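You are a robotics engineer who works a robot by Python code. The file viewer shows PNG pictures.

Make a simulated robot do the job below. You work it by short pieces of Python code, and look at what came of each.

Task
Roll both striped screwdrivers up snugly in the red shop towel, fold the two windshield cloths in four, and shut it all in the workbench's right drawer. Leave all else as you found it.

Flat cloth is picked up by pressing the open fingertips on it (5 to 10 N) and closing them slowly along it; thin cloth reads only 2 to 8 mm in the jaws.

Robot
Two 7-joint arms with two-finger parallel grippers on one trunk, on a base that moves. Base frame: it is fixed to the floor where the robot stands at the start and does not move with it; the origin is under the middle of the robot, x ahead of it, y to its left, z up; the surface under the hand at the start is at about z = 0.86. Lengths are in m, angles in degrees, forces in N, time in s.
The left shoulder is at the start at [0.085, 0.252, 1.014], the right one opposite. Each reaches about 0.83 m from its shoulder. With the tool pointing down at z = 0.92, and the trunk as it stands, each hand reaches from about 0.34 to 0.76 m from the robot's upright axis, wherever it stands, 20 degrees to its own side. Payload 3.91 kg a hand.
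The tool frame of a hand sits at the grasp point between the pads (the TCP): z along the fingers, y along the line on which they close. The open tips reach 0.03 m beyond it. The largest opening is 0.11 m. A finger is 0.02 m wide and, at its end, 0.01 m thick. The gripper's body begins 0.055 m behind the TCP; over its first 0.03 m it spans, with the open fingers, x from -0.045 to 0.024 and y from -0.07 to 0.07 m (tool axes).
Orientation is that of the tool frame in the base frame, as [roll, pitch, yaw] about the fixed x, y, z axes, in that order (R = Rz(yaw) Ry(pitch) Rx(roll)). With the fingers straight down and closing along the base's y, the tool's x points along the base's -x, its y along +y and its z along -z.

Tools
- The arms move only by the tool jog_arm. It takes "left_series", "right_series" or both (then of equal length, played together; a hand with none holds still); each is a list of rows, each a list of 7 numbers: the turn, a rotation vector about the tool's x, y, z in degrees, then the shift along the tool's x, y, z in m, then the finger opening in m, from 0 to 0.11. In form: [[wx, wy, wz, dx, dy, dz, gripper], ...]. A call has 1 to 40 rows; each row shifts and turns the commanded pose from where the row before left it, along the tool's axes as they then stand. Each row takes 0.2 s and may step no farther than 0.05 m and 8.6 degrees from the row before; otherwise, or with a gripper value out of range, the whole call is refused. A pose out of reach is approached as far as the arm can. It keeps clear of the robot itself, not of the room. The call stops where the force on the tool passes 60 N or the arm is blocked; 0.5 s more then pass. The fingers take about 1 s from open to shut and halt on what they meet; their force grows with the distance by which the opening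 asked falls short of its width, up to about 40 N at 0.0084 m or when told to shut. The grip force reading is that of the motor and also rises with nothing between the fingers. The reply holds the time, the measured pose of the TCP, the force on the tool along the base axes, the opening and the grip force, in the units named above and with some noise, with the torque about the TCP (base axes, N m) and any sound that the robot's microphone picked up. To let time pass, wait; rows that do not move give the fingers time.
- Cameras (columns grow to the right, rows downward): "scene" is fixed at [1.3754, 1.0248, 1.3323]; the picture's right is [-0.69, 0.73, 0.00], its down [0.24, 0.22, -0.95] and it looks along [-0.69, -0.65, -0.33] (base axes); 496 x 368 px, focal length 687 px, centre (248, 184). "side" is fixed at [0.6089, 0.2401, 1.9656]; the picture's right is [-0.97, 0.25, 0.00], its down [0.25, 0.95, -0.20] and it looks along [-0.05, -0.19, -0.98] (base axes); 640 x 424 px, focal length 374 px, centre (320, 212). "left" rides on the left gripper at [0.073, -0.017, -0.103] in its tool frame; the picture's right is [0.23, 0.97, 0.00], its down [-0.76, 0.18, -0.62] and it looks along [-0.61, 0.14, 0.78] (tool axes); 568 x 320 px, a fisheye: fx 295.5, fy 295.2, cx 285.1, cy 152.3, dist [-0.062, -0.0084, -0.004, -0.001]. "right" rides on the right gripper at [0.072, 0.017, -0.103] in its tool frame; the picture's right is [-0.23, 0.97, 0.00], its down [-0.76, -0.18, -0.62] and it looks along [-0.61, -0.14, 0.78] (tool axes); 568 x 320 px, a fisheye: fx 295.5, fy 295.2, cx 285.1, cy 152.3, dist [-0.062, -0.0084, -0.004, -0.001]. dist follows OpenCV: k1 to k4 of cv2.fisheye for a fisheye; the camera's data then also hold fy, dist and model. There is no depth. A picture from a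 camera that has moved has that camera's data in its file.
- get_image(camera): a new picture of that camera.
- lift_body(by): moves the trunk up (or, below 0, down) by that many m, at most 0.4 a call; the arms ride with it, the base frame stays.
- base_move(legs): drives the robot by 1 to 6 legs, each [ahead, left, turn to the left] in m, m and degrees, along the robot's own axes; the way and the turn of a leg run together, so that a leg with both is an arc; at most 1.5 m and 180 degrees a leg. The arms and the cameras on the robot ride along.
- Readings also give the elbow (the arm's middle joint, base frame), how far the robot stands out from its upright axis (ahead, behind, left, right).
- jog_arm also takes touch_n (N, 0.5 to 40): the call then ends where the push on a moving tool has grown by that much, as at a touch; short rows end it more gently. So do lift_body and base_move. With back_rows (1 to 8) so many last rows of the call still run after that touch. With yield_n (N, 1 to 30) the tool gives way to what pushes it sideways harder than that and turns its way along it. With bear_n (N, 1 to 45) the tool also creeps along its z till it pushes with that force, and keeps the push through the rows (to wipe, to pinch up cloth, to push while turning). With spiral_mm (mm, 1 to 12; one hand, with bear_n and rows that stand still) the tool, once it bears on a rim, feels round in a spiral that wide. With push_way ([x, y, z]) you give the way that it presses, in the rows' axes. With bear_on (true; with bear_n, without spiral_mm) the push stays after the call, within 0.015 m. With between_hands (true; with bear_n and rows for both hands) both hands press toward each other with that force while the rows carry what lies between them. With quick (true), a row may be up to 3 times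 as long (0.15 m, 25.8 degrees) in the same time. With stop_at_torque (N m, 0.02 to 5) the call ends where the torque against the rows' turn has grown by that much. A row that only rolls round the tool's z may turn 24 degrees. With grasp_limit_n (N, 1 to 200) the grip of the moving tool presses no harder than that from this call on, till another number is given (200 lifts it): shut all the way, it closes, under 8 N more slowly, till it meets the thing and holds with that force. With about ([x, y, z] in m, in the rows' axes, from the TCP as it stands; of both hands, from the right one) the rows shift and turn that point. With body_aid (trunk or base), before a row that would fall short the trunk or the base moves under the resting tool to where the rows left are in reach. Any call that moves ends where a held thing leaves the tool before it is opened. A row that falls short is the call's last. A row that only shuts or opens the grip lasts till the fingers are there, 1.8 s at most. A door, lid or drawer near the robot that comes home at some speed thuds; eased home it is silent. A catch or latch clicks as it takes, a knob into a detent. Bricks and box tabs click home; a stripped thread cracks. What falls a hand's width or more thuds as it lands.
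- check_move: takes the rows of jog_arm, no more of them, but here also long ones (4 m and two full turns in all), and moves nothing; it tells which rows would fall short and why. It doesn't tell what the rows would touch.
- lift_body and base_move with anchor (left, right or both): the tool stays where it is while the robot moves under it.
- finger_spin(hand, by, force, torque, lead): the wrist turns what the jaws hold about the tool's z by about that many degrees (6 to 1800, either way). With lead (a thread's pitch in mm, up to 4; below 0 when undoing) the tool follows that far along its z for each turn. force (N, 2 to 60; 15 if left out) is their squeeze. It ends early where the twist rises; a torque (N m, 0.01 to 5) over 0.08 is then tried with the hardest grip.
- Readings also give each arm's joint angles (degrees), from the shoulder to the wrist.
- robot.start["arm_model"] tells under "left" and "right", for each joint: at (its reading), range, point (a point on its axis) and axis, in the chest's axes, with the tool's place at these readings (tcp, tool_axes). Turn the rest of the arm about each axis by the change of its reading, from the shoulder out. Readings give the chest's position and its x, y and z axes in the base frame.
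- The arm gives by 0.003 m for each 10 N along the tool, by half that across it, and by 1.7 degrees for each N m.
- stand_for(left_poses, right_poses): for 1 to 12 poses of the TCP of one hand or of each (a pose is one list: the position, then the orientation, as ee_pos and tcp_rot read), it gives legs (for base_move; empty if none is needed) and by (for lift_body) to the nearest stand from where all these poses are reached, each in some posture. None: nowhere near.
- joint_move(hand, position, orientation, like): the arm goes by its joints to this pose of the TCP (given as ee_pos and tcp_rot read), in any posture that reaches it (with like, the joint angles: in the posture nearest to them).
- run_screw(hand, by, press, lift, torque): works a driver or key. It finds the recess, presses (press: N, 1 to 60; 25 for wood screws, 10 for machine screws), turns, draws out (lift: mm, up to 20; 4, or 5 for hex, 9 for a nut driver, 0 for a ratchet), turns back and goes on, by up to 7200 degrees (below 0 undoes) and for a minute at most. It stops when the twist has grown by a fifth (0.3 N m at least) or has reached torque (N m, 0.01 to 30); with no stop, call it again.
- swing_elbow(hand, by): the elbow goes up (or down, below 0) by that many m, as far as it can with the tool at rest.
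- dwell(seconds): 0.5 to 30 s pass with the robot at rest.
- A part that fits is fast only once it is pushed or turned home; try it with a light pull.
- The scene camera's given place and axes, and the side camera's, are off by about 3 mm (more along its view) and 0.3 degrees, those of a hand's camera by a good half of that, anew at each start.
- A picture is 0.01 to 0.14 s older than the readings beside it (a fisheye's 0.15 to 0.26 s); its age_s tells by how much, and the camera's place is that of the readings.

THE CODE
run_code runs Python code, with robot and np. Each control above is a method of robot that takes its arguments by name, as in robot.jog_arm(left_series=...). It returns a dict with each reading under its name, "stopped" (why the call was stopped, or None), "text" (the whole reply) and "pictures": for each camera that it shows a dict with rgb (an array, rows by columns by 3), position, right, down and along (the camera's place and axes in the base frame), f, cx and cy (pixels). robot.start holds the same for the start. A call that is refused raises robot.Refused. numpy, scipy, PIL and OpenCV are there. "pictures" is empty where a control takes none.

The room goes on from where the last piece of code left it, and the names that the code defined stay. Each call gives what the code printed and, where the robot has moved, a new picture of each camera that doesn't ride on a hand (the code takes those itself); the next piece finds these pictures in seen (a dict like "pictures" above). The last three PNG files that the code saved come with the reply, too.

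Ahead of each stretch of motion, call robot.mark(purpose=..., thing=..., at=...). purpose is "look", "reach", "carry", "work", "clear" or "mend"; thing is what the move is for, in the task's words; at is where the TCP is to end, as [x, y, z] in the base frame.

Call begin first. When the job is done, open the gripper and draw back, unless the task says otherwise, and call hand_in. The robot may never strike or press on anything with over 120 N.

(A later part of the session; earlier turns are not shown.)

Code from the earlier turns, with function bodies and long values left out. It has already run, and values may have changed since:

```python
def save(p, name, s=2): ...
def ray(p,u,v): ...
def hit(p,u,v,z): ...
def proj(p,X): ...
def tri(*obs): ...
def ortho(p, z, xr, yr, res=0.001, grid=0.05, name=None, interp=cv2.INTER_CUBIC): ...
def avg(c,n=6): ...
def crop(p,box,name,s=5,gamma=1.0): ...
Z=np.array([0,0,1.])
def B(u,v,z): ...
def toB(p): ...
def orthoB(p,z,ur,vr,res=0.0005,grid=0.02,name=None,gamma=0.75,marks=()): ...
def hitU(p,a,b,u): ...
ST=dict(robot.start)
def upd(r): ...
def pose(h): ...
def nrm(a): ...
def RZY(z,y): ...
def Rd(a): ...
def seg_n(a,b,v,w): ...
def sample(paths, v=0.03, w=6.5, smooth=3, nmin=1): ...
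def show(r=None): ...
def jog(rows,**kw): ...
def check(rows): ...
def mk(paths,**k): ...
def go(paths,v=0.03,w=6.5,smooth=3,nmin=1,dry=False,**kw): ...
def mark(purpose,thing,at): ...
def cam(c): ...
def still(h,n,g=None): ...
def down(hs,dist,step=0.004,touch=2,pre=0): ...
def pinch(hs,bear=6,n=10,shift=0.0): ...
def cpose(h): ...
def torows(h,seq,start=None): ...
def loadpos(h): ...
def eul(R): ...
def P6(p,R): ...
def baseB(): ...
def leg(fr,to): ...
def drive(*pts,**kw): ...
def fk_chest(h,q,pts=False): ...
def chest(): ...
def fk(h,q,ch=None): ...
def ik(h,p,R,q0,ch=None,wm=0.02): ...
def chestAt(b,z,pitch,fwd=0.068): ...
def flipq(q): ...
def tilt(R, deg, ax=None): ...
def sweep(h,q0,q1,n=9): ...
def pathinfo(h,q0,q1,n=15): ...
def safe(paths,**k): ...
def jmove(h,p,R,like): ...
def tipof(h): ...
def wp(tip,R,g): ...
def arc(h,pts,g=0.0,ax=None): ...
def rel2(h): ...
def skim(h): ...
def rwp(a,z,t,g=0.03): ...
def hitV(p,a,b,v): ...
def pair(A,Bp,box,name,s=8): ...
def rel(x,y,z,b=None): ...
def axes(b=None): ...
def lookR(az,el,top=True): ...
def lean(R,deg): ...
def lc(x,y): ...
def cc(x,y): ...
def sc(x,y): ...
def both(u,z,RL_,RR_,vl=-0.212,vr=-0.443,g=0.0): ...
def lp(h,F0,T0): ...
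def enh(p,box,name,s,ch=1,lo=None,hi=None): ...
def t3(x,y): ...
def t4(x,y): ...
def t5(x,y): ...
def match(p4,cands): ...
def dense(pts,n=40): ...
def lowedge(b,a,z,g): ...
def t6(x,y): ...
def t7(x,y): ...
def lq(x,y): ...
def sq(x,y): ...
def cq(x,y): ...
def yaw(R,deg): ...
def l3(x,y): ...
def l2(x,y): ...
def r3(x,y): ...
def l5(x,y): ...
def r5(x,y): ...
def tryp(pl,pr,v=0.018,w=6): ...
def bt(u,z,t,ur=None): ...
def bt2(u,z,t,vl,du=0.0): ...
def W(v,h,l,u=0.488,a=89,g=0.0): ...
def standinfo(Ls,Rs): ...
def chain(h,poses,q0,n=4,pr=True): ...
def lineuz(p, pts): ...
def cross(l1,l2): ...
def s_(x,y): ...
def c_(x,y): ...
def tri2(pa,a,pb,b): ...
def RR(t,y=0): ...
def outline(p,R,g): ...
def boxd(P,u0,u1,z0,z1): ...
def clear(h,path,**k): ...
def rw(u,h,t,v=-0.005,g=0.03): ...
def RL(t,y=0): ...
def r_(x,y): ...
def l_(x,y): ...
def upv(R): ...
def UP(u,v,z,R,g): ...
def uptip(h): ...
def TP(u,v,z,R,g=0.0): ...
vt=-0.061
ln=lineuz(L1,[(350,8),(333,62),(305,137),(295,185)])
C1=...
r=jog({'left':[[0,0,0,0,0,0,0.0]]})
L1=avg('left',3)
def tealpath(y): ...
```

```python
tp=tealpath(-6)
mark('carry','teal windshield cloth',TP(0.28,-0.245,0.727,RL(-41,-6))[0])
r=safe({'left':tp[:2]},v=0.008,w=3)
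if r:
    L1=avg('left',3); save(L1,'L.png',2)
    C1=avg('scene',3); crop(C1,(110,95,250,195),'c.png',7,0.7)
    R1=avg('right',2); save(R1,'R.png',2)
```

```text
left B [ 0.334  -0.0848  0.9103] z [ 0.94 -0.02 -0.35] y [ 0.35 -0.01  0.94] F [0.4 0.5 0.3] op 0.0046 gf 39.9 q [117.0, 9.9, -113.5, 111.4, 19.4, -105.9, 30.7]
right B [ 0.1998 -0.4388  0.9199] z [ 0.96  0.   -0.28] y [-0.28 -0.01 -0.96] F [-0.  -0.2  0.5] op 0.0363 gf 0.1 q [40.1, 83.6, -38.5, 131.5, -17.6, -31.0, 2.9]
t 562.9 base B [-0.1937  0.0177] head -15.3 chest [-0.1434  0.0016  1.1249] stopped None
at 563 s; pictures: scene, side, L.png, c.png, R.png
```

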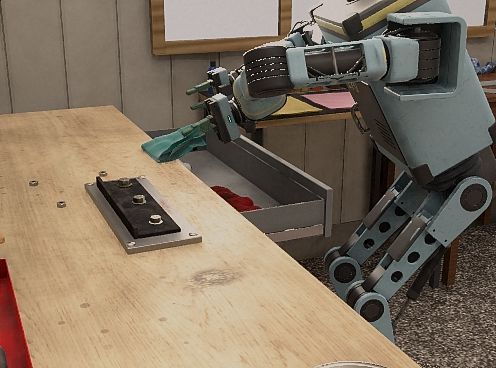

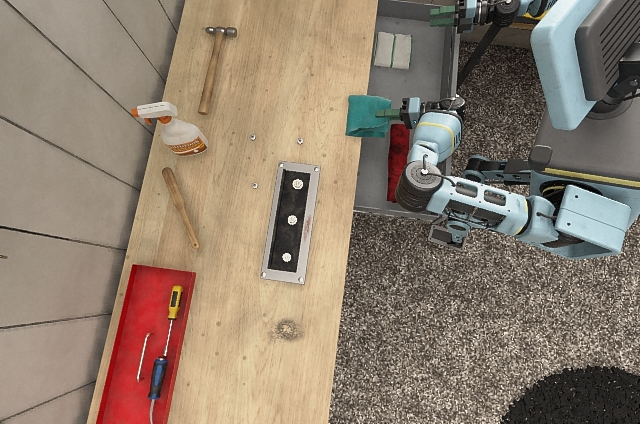

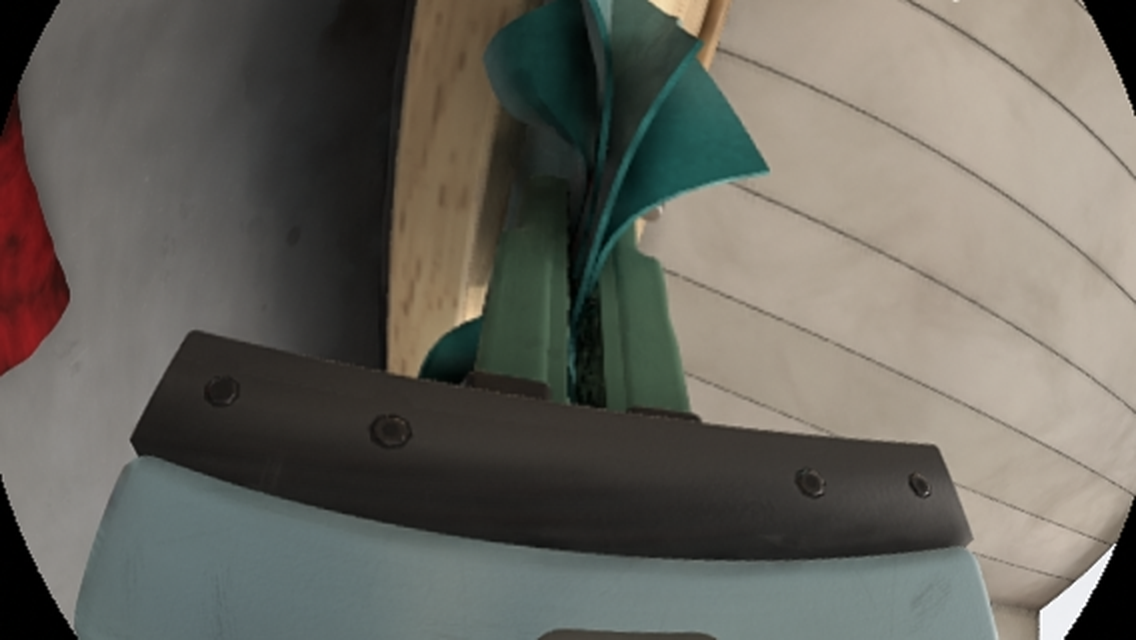

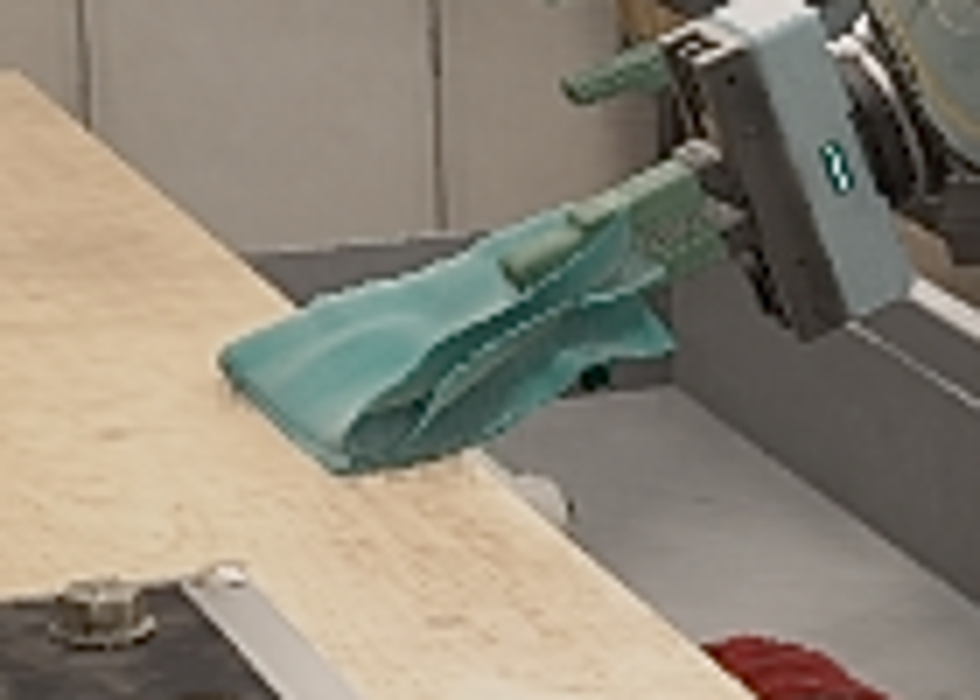

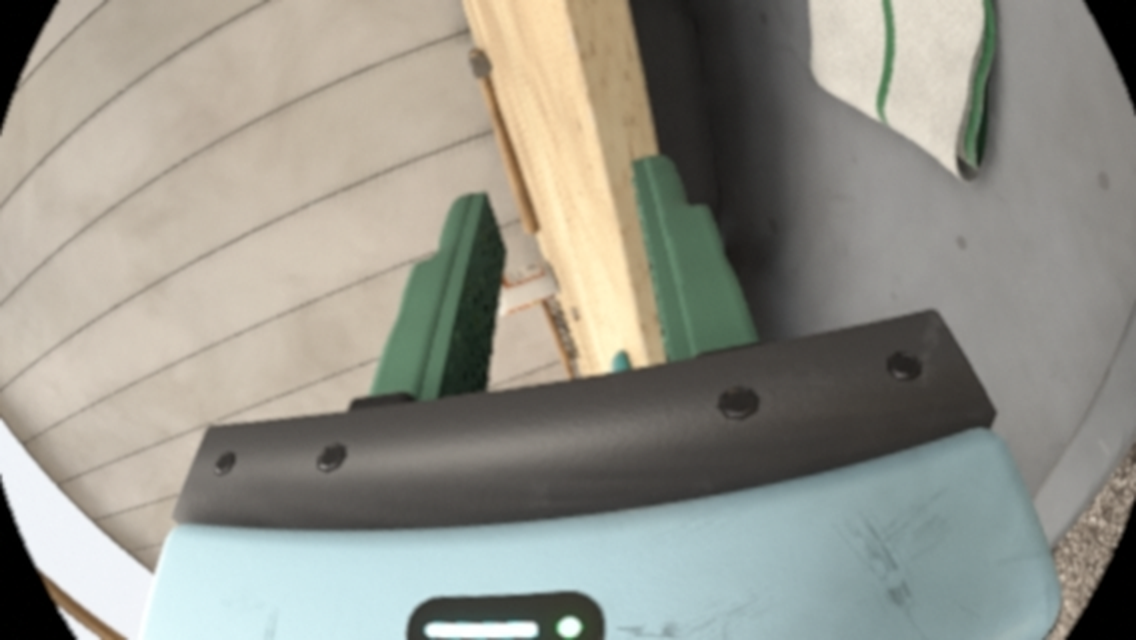

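```python
r=safe({'left':tp[2:5]},v=0.011,w=3)
if r:
    L1=avg('left',2); save(L1,'L.png',2)
    C1=avg('scene',2); crop(C1,(120,90,280,210),'c.png',6,0.7)
    S1=avg('side',2); crop(S1,(330,20,470,150),'s.png',7,0.8)
```

```text
left B [ 0.2718 -0.2216  0.8887] z [ 0.92 -0.1  -0.37] y [ 0.37 -0.04  0.93] F [0.2 0.4 0.3] op 0.0046 gf 40.4 q [110.6, -12.5, -110.7, 89.9, 21.0, -103.9, 27.1]
right B [ 0.1999 -0.4387  0.9199] z [ 0.96  0.   -0.28] y [-0.28 -0.01 -0.96] F [0.2 0.1 0.7] op 0.0363 gf 0.0 q [39.9, 83.4, -38.6, 131.3, -17.8, -31.0, 2.9]
t 567.0 base B [-0.1937  0.0177] head -15.3 chest [-0.1437  0.0016  1.1262] stopped None
at 568 s; pictures: scene, side, L.png, c.png, s.png
```

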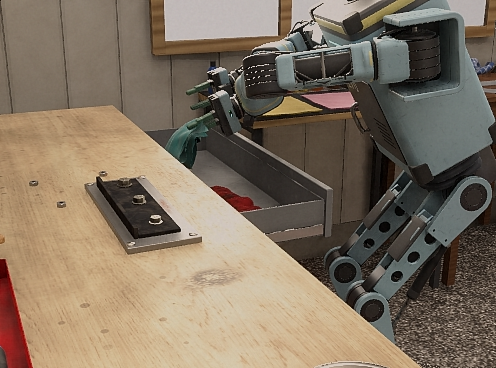

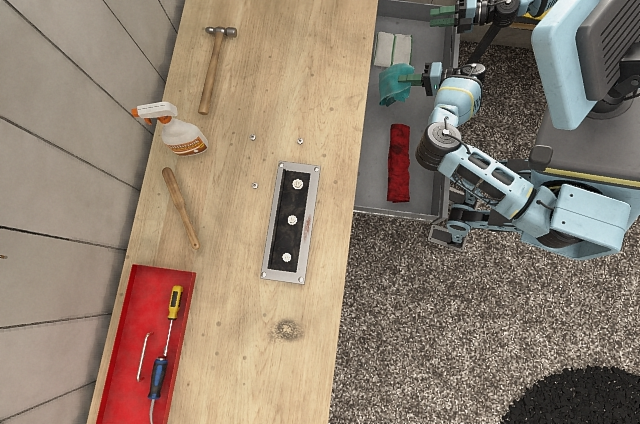

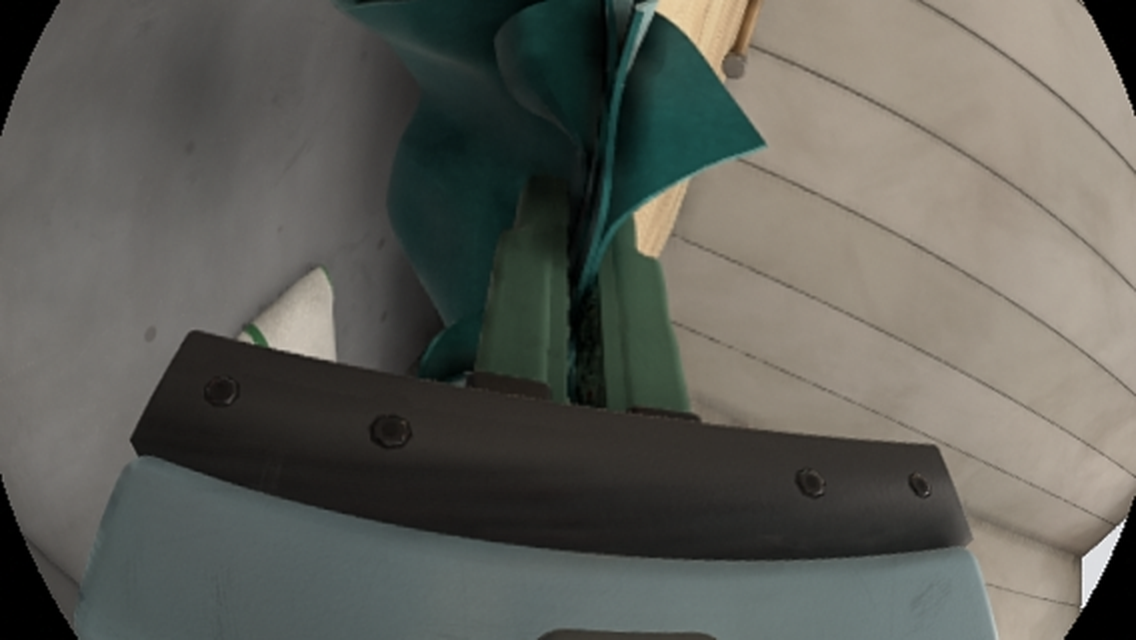

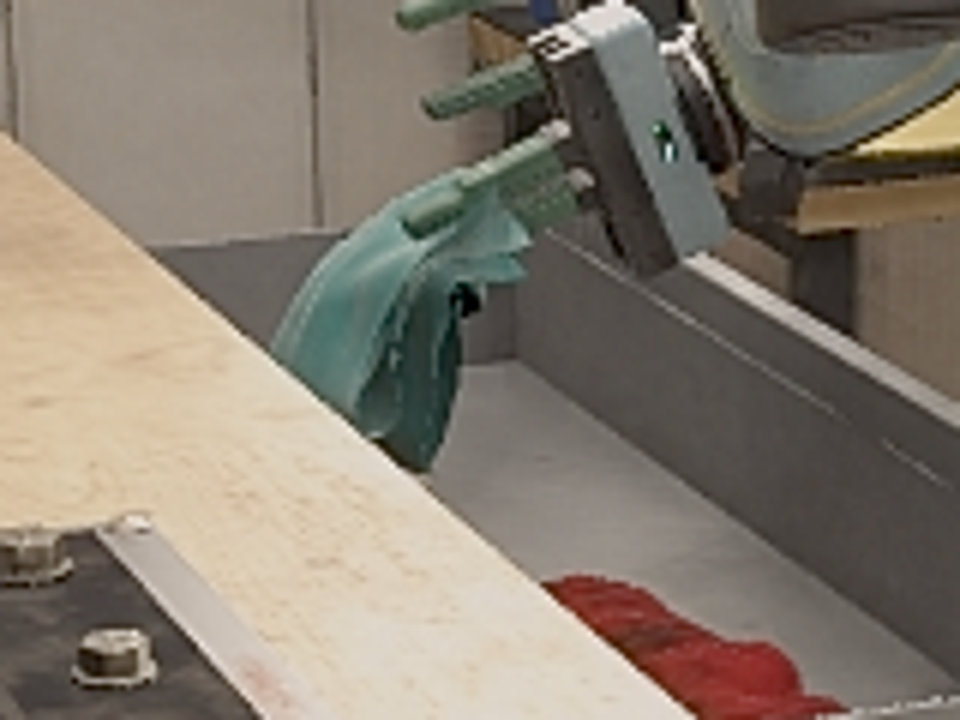

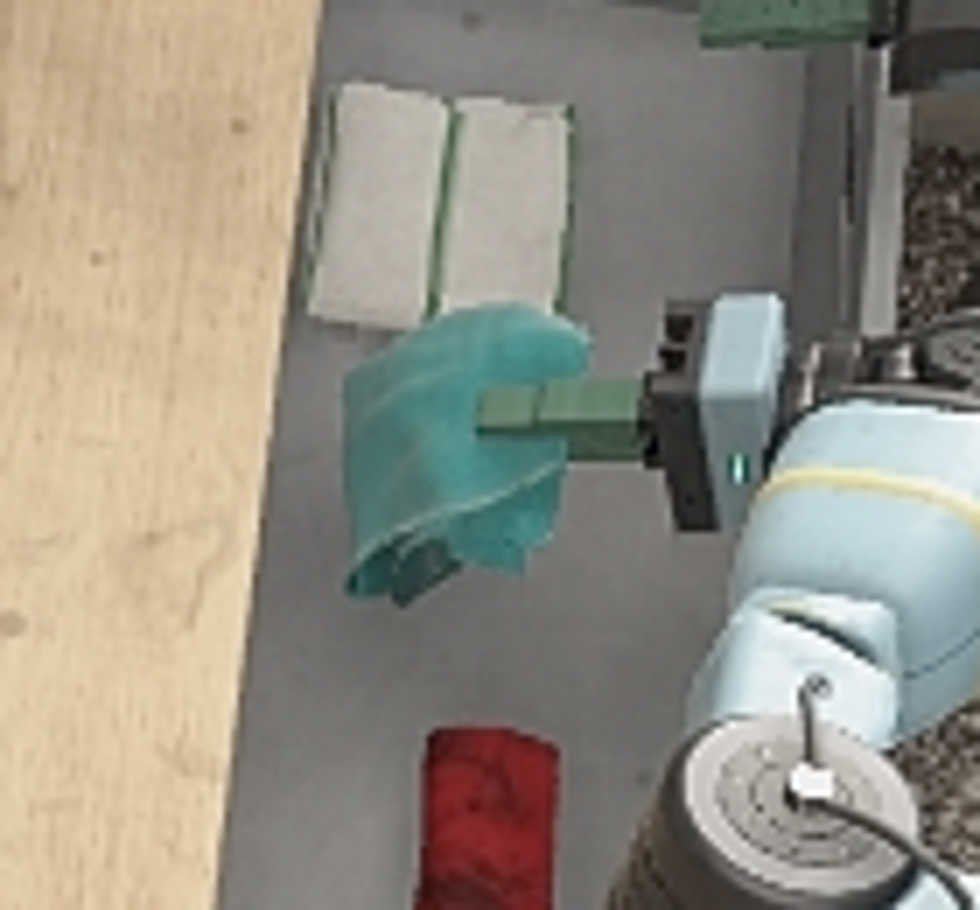

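```python
y=-5
pt=[TP(0.338,-0.226,0.846,RL(-67,y)),TP(0.376,-0.226,0.818,RL(-66,y)),TP(0.358,-0.229,0.792,RL(-62,y)),TP(0.320,-0.234,0.768,RL(-54,y)),TP(0.283,-0.238,0.754,RL(-45,y))]
s=sample({'left':pt},v=0.008,w=3)['left']
print('min clearances',np.min([[boxd(outline(*a),0.10,0.116,0.69,0.808),boxd(outline(*a),0.116,0.13,0.70,0.781),boxd(outline(*a),0.13,0.6,0.70,0.712),boxd(outline(*a),0.399,0.9,0.82,0.86)] for a in s],0).round(3))
r=safe({'left':pt},v=0.008,w=3)
if r:
    print('elbow',toB(np.array(ST['left_elbow'])).round(3))
    L1=avg('left',3); save(L1,'L.png',2)
    R1=avg('right',3); save(R1,'R.png',2)
    S1=avg('side',3); crop(S1,(330,20,470,150),'s.png',7,0.8)
```

```text
min clearances [0.037 0.023 0.035 0.023]
left B [ 0.2617 -0.2368  0.7762] z [ 0.7  -0.07 -0.71] y [ 0.71 -0.06  0.7 ] F [0.4 0.4 0.7] op 0.0046 gf 40.2 q [99.4, -13.3, -107.1, 75.9, 31.1, -88.1, 21.3]
right B [ 0.1999 -0.4387  0.9199] z [ 0.96  0.   -0.28] y [-0.28 -0.01 -0.96] F [ 0.3 -0.1  0.5] op 0.0363 gf 0.1 q [40.0, 83.4, -38.6, 131.4, -17.7, -31.0, 2.9]
t 573.4 base B [-0.1937  0.0177] head -15.3 chest [-0.1437  0.0016  1.1258] stopped None
elbow [0.198 0.062 1.004]
at 574 s; pictures: scene, side, L.png, R.png, s.png
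```

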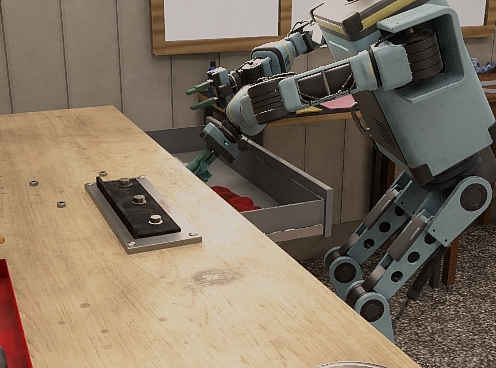

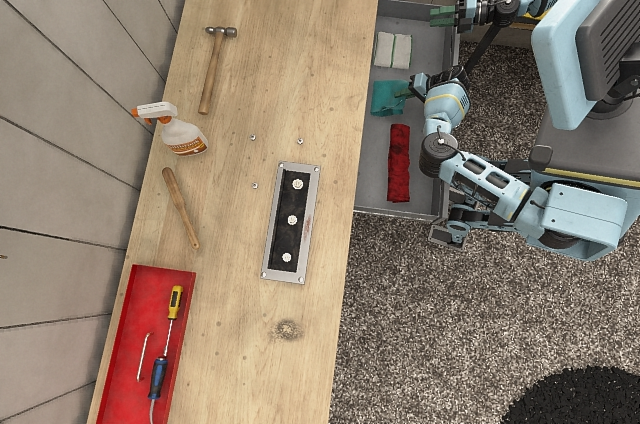

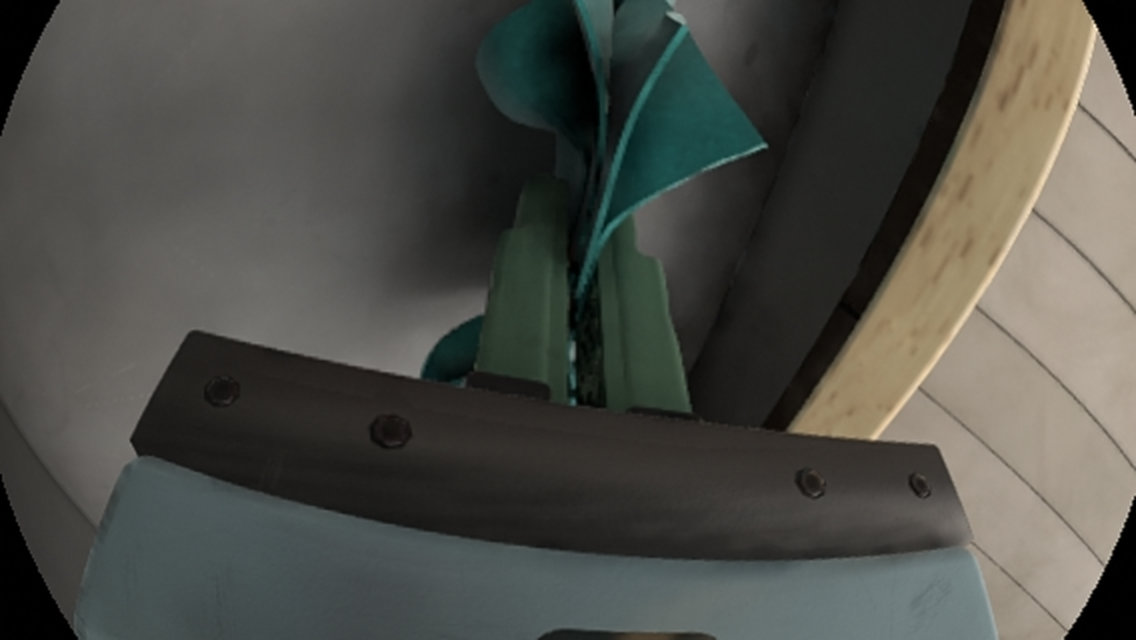

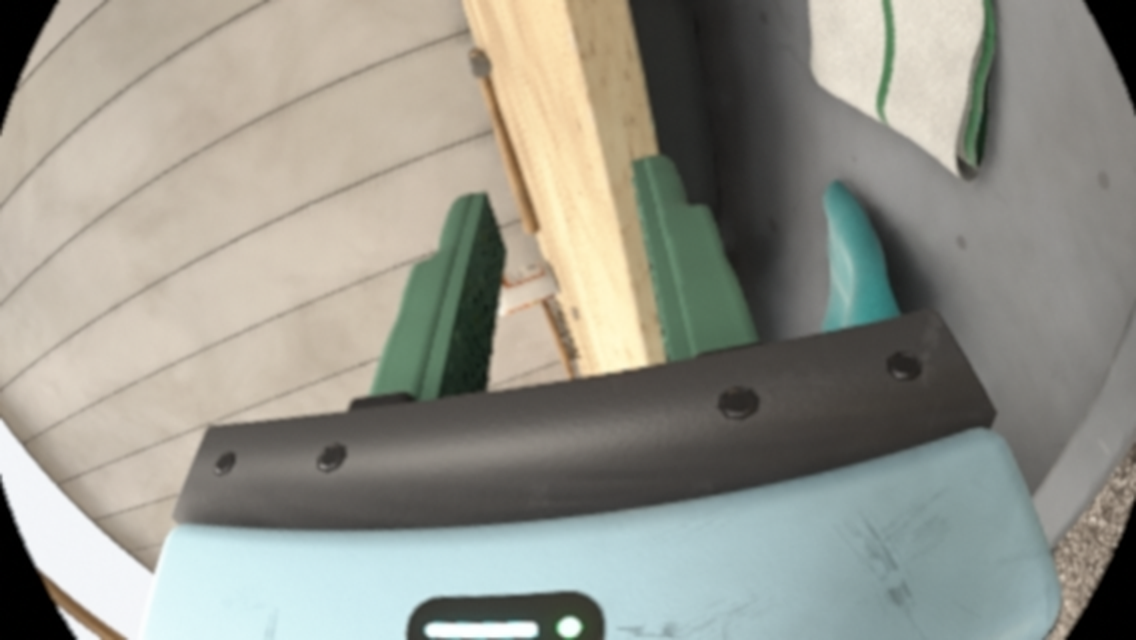

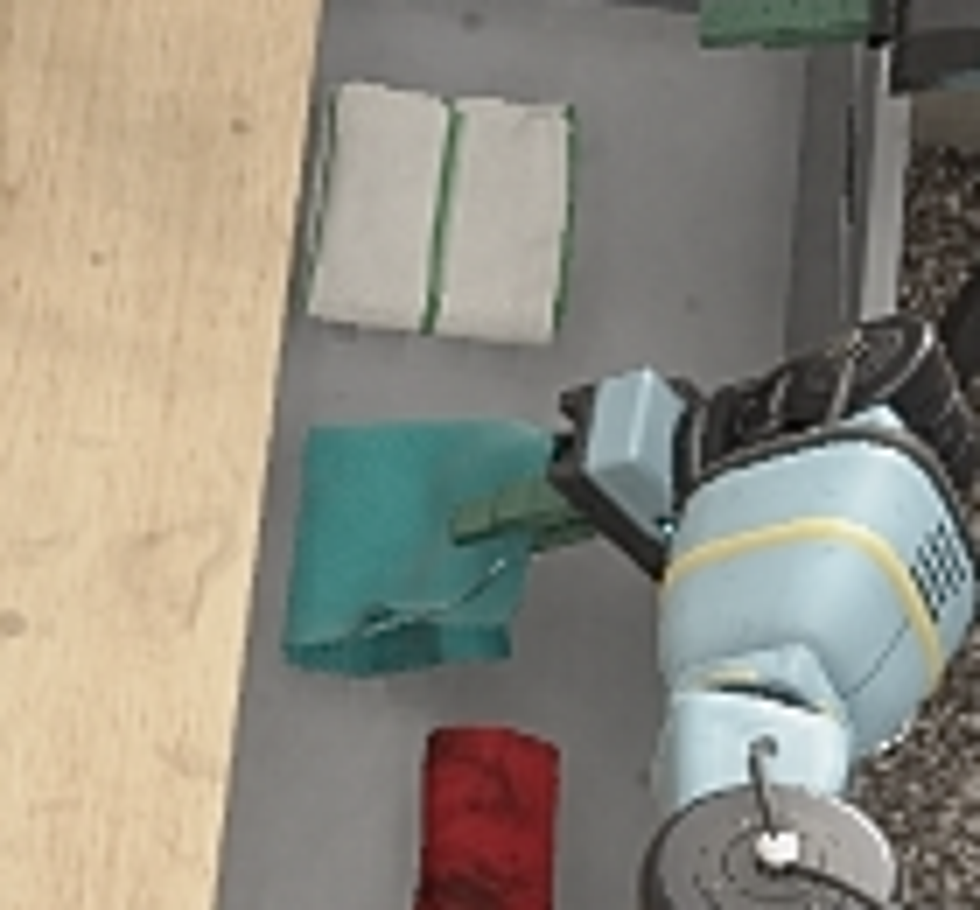

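```python
r=safe({'left':[TP(0.281,-0.245,0.741,RL(-44,y)),TP(0.284,-0.251,0.729,RL(-42,y))]},v=0.005,w=3)
if r:
    p,R=pose('left'); up=upv(R); zt=R.apply([0,0,1])
    mark('clear','teal windshield cloth',p+up*0.012-zt*0.055+Z*0.03)
    r=safe({'left':[(p+up*0.011,R,0.032),(p+up*0.008-zt*0.042,R,0.036),(p+up*0.012-zt*0.055+Z*0.035,RL(-38,y),0.036)]},v=[0.005,0.008,0.014],smooth=2)
    L1=avg('left',4); save(L1,'L.png',2)
    S1=avg('side',5); crop(S1,(330,20,470,150),'s.png',7,0.8)
```

```text
left B [ 0.2638 -0.2492  0.7509] z [ 0.67 -0.05 -0.74] y [ 0.74 -0.06  0.67] F [0.2 0.3 1.2] op 0.0046 gf 39.7 q [97.1, -16.5, -107.9, 67.7, 33.0, -83.7, 19.4]
right B [ 0.1999 -0.4387  0.9199] z [ 0.96  0.   -0.28] y [-0.28 -0.01 -0.96] F [0.3 0.  0.4] op 0.0363 gf 0.0 q [40.0, 83.5, -38.5, 131.4, -17.6, -31.0, 2.9]
t 575.5 base B [-0.1937  0.0177] head -15.3 chest [-0.1435  0.0016  1.1253] stopped None
left B [ 0.2366 -0.2462  0.8342] z [ 0.61 -0.05 -0.79] y [ 0.79 -0.06  0.62] F [0.1 0.2 0.8] op 0.0366 gf 0.0 q [104.1, -13.7, -99.3, 80.9, 40.7, -94.0, 18.3]
right B [ 0.1999 -0.4387  0.9198] z [ 0.96  0.   -0.28] y [-0.28 -0.01 -0.96] F [0.3 0.  0.4] op 0.0363 gf 0.1 q [40.0, 83.5, -38.5, 131.4, -17.7, -31.0, 2.9]
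t 578.4 base B [-0.1937  0.0177] head -15.3 chest [-0.1435  0.0016  1.1253] stopped None
at 578 s; pictures: scene, side, L.png, s.png
```

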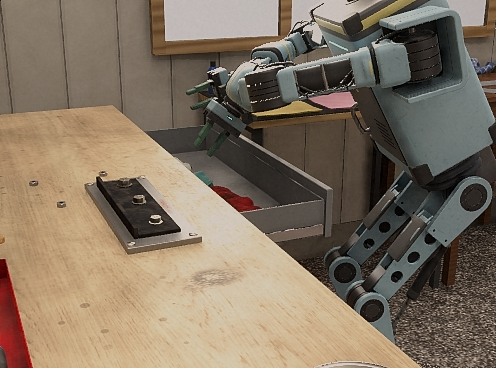

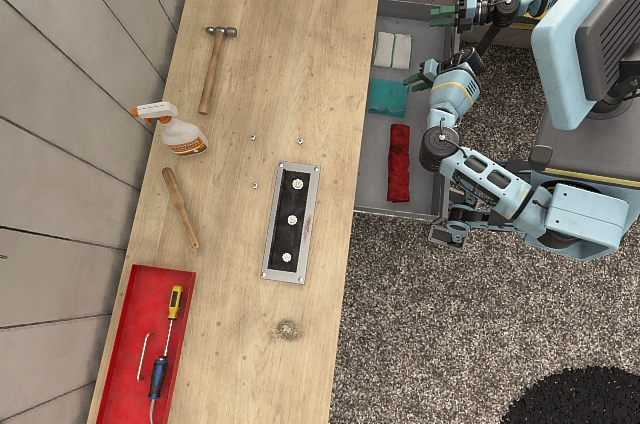

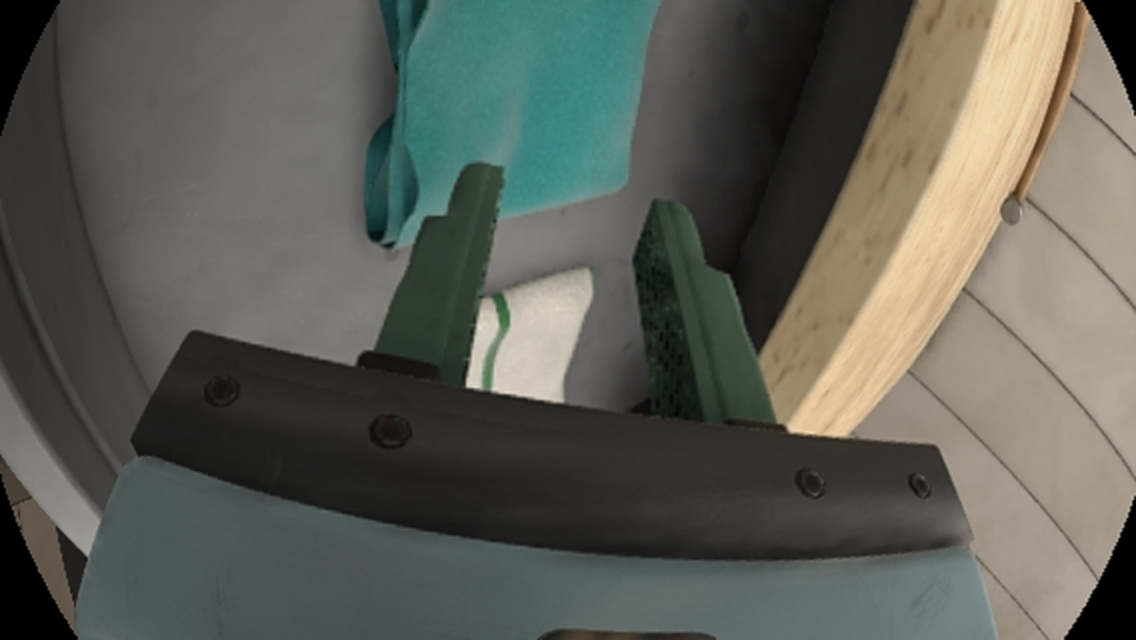

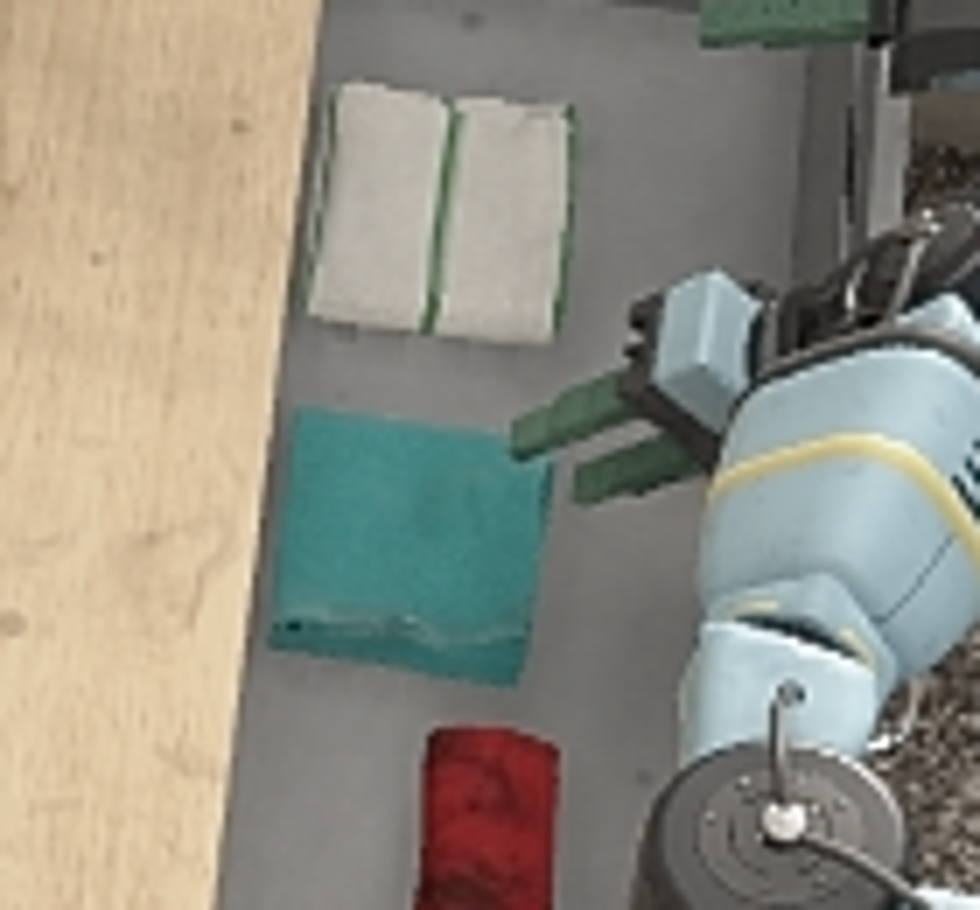

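```python
mark('clear','teal windshield cloth',B(0.25,0.24,0.98))
r=safe({'left':[(B(0.238,-0.13,0.875),RL(-30,-3),0.06)]},v=0.025)
if r:
    L1=avg('left',6); save(L1,'L.png',2)
    orthoB(L1,0.72,(0.20,0.44),(-0.40,-0.10),0.0004,0.02,'oL.png',gamma=0.7)
    S1=avg('side',5); orthoB(S1,0.72,(0.10,0.44),(-0.62,0.20),0.0008,0.05,'oS.png',gamma=0.8)
```

```text
left B [ 0.2384 -0.1301  0.8752] z [ 0.5  -0.03 -0.87] y [ 0.87 -0.05  0.5 ] F [-0.   0.3  0.9] op 0.0584 gf 0.1 q [106.7, 6.5, -92.6, 107.9, 49.9, -101.4, 20.7]
right B [ 0.1999 -0.4387  0.9198] z [ 0.96  0.   -0.28] y [-0.28 -0.01 -0.96] F [-0.  -0.2  0.3] op 0.0363 gf 0.0 q [39.9, 83.4, -38.6, 131.3, -17.8, -31.0, 2.9]
t 580.3 base B [-0.1937  0.0177] head -15.3 chest [-0.1439  0.0017  1.1259] stopped None
at 580 s; pictures: scene, side, L.png, oL.png, oS.png
```

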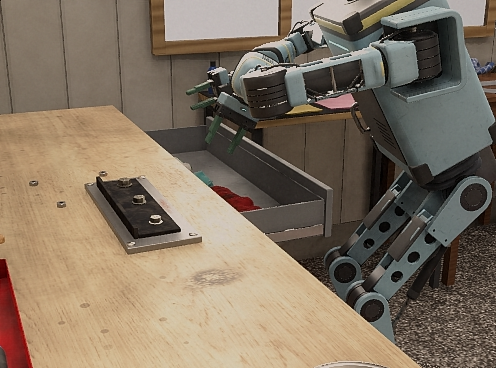

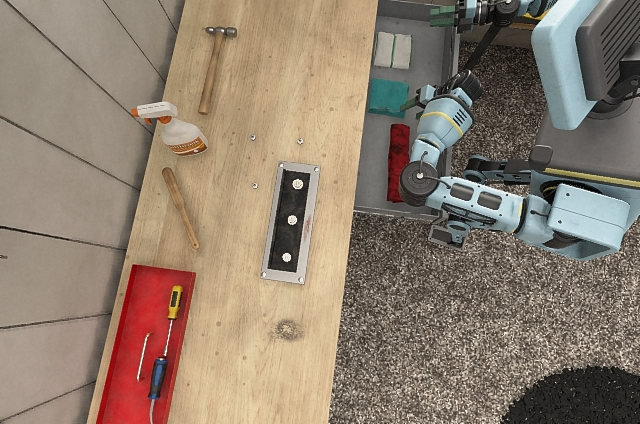

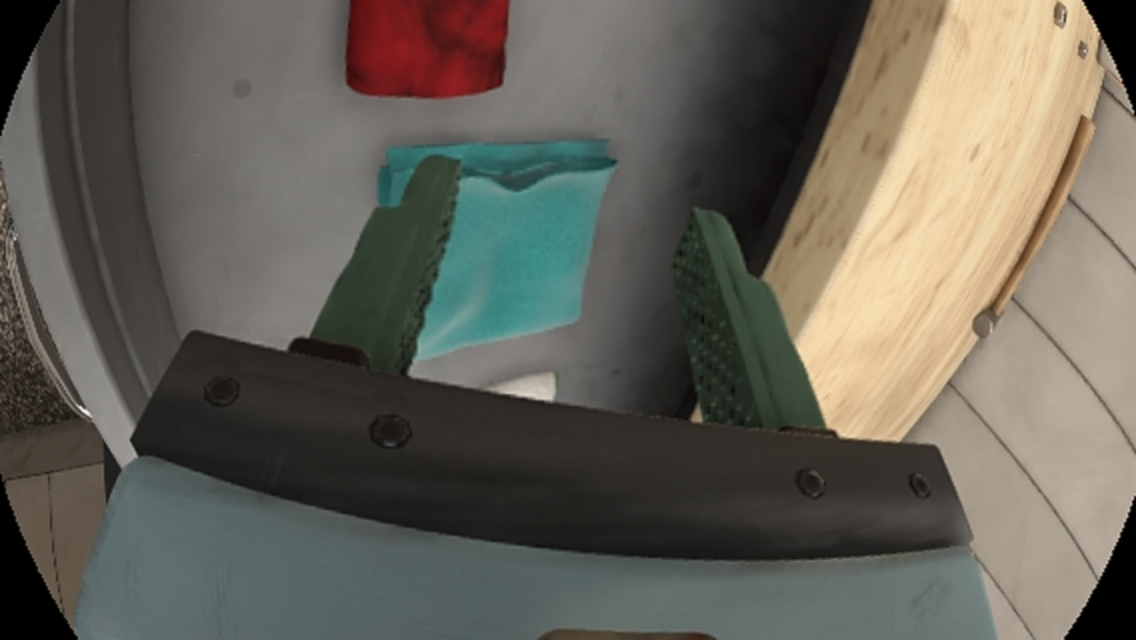

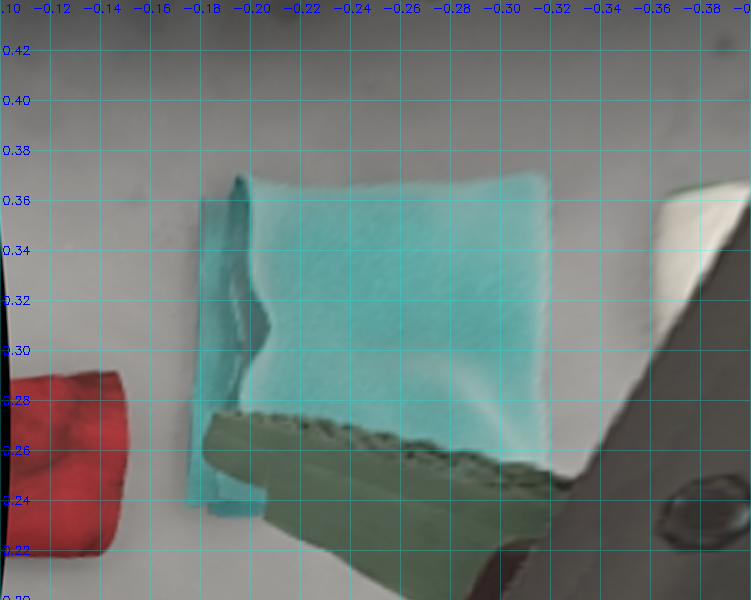

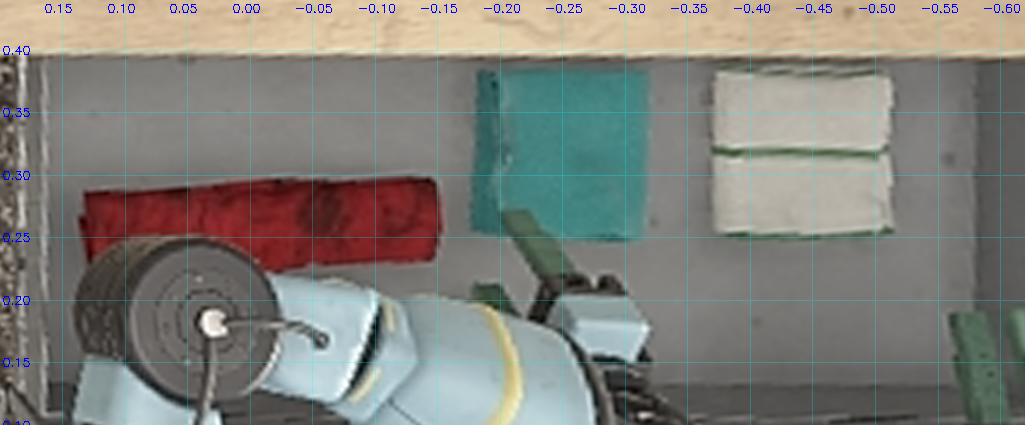

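```python
Rh2=RR(-82.5,2.5)
pR=[(B(0.09,-0.385,0.897),RR(-95,3),0.036),(B(0.025,-0.295,0.828),RR(-93,3),0.038),(B(0.020,-0.228,0.762),Rh2,0.04),(B(0.028,-0.204,0.7555),Rh2,0.04)]
pL=[(B(0.24,-0.01,0.915),RL(-22,-2),0.075),(B(0.245,0.09,0.935),RL(-16,-1),0.09),(B(0.25,0.15,0.945),RL(-12,0),0.10),(B(0.25,0.16,0.947),RL(-12,0),0.10)]
vv=[0.028,0.025,0.02,0.012]
s=sample({'right':pR,'left':pL},v=vv)['right']
print('min clearances',np.min([[boxd(outline(*a),0.10,0.116,0.69,0.808),boxd(outline(*a),0.067,0.10,0.75,0.762)] for a in s],0).round(3))
mark('reach',"workbench's right drawer",B(0.0654,-0.202,0.7545))
r=safe({'right':pR,'left':pL},v=vv)
if r:
    L1=avg('left',6); save(L1,'L.png',2); R1=avg('right',4); save(R1,'R.png',2)
    S1=avg('side',6); orthoB(S1,0.72,(0.04,0.44),(-0.62,0.20),0.0008,0.05,'oS.png',gamma=0.8)
```

```text
min clearances [0.027 0.012]
left B [0.2497 0.1598 0.947 ] z [ 0.21  0.   -0.98] y [ 0.98 -0.    0.21] F [0.1 0.4 0.9] op 0.0997 gf 0.0 q [111.6, 62.5, -78.4, 138.9, 79.5, -96.3, -0.1]
right B [ 0.0279 -0.2039  0.7556] z [ 0.99  0.04 -0.13] y [-0.13 -0.   -0.99] F [-0.1 -0.1  0.5] op 0.0393 gf 0.1 q [8.7, 49.1, -62.5, 127.3, -90.0, -53.8, 12.9]
t 584.6 base B [-0.1937  0.0177] head -15.3 chest [-0.1434  0.0015  1.1252] stopped None
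at 585 s; pictures: scene, side, L.png, R.png, oS.png
```

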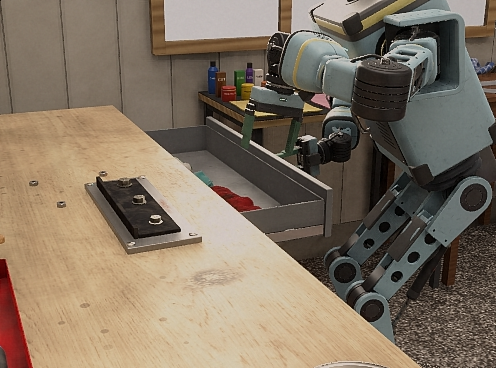

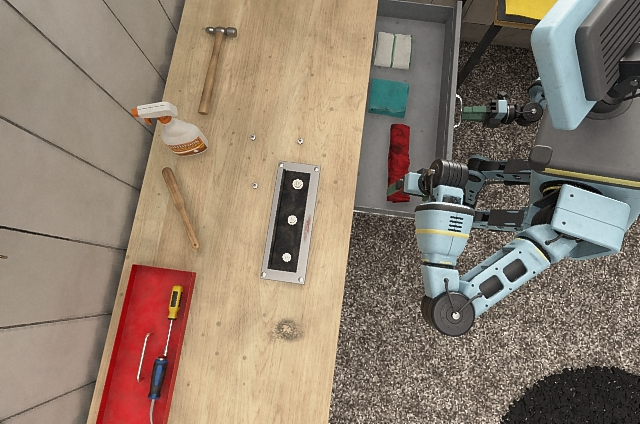

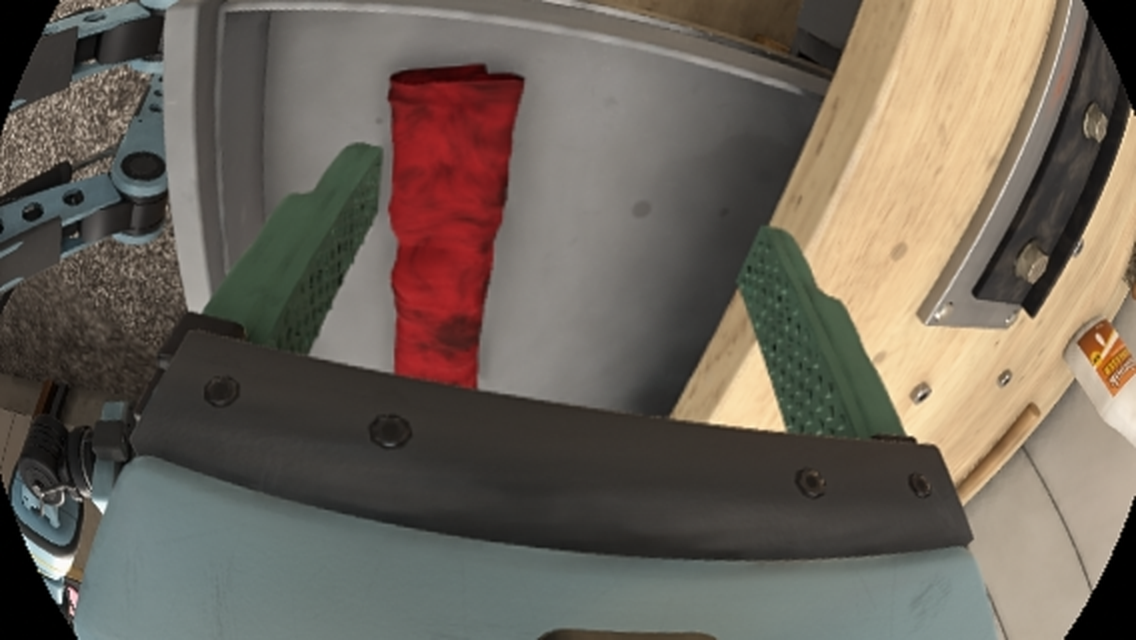

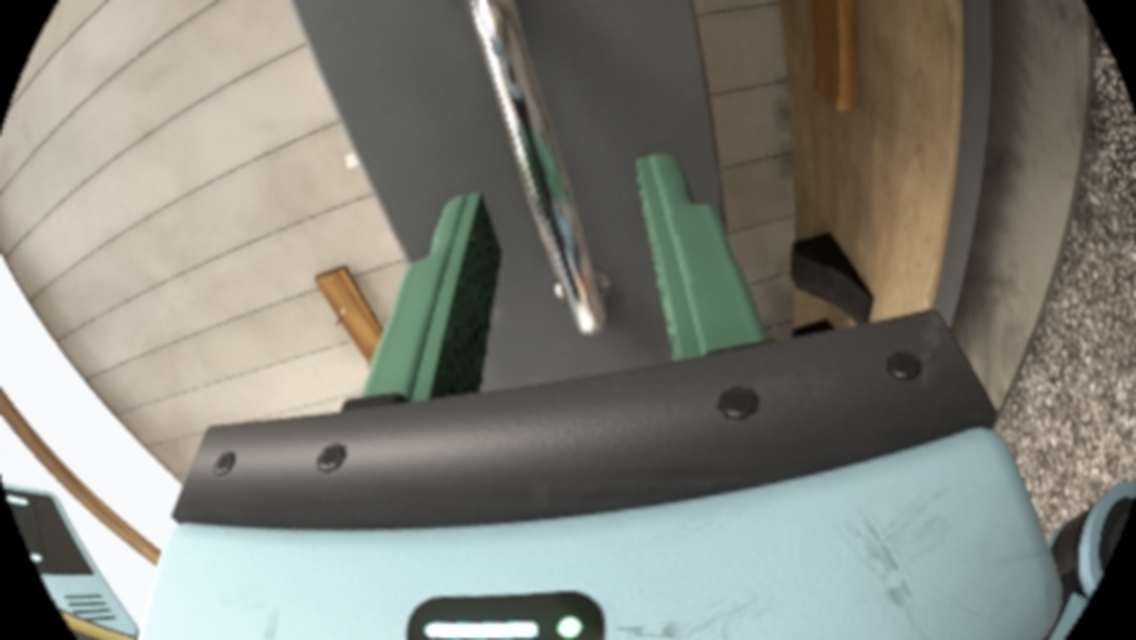

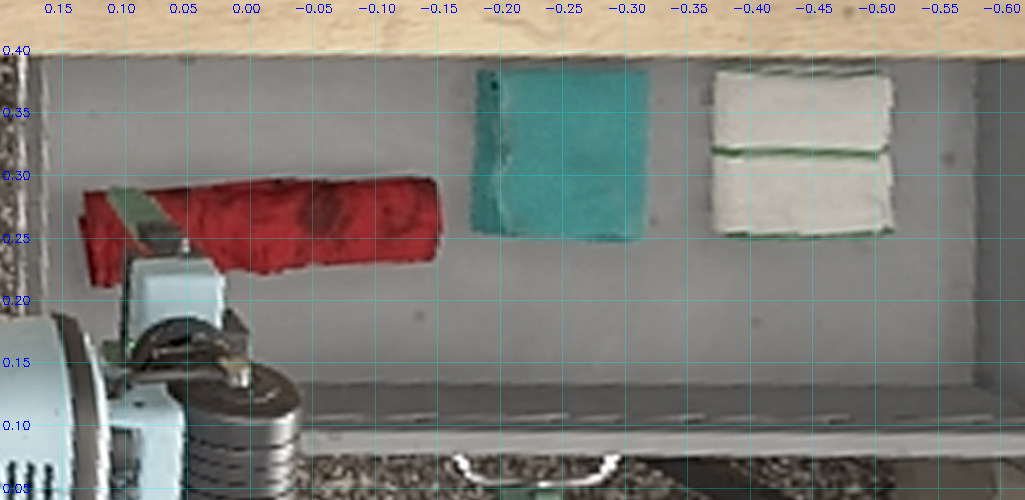

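```python
r=safe({'right':[(B(0.0655,-0.202,0.7545),Rh2,0.03)]},v=0.012,smooth=2)
if r:
    r=jog({'right':[[0,0,0,0,0,0,0.0]]}); show(r)
    if 0.008<ST['right_opening']<0.014:
        p,R=pose('right'); end=B(0.4203,-0.2080,toB(p)[2]); dv=nrm(end-p); Ltot=np.linalg.norm(end-p)
        steps=np.array([0.003,0.007,0.011,0.015]+[0.018]*15+[0.014,0.009,0.005]); steps*=(Ltot-0.02)/steps.sum()
        d=R.inv().apply(dv); rows={'right':[[0,0,0,*[float(x) for x in d*s],0.0] for s in steps]}
        t=check(rows); print(t,round(Ltot,4))
        if 'every row' in t:
            mark('work',"workbench's right drawer",end)
            r=jog(rows,yield_n=6); show(r)
            R1=avg('right',3); save(R1,'R.png',2); L1=avg('left',3); save(L1,'L.png',2)
```

```text
left B [0.2496 0.1595 0.947 ] z [ 0.21  0.   -0.98] y [ 0.98 -0.    0.21] F [0.  0.4 0.8] op 0.0997 gf 0.1 q [111.6, 62.4, -78.4, 138.9, 79.5, -96.3, -0.1]
right B [ 0.0657 -0.2019  0.7546] z [ 0.99  0.04 -0.13] y [-0.13 -0.01 -0.99] F [-0.1  0.1  0.3] op 0.0314 gf 0.1 q [12.7, 45.6, -60.2, 126.0, -83.4, -50.3, 8.2]
t 585.9 base B [-0.1937  0.0177] head -15.3 chest [-0.1434  0.0015  1.1252] stopped None
left B [0.2497 0.1596 0.947 ] z [ 0.21  0.   -0.98] y [ 0.98 -0.    0.21] F [0.1 0.5 1. ] op 0.0997 gf 0.1 q [111.6, 62.5, -78.4, 138.9, 79.5, -96.3, -0.1]
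right B [ 0.0657 -0.2022  0.7542] z [ 0.99  0.05 -0.13] y [-0.13 -0.01 -0.99] F [ 0.3 -0.7  0.6] op 0.0112 gf 40.1 q [12.9, 45.9, -60.2, 126.0, -83.4, -49.8, 8.6]
t 586.7 base B [-0.1937  0.0177] head -15.3 chest [-0.1434  0.0014  1.1251] stopped None
every row is in reach 0.3546
left B [0.2492 0.1597 0.9472] z [ 0.21  0.   -0.98] y [ 0.98 -0.    0.21] F [0.1 0.6 0.7] op 0.0997 gf 0.0 q [111.6, 62.4, -78.4, 138.9, 79.5, -96.3, -0.1]
right B [ 0.3973 -0.2076  0.7551] z [ 0.99  0.04 -0.13] y [-0.13 -0.01 -0.99] F [-5.4  1.1  0.5] op 0.0112 gf 40.1 q [53.4, 16.2, -51.7, 81.4, -52.0, -27.3, -6.0]
t 591.5 base B [-0.1937  0.0177] head -15.3 chest [-0.1439  0.0016  1.1252] stopped None
at 592 s; pictures: scene, side, R.png, L.png
```

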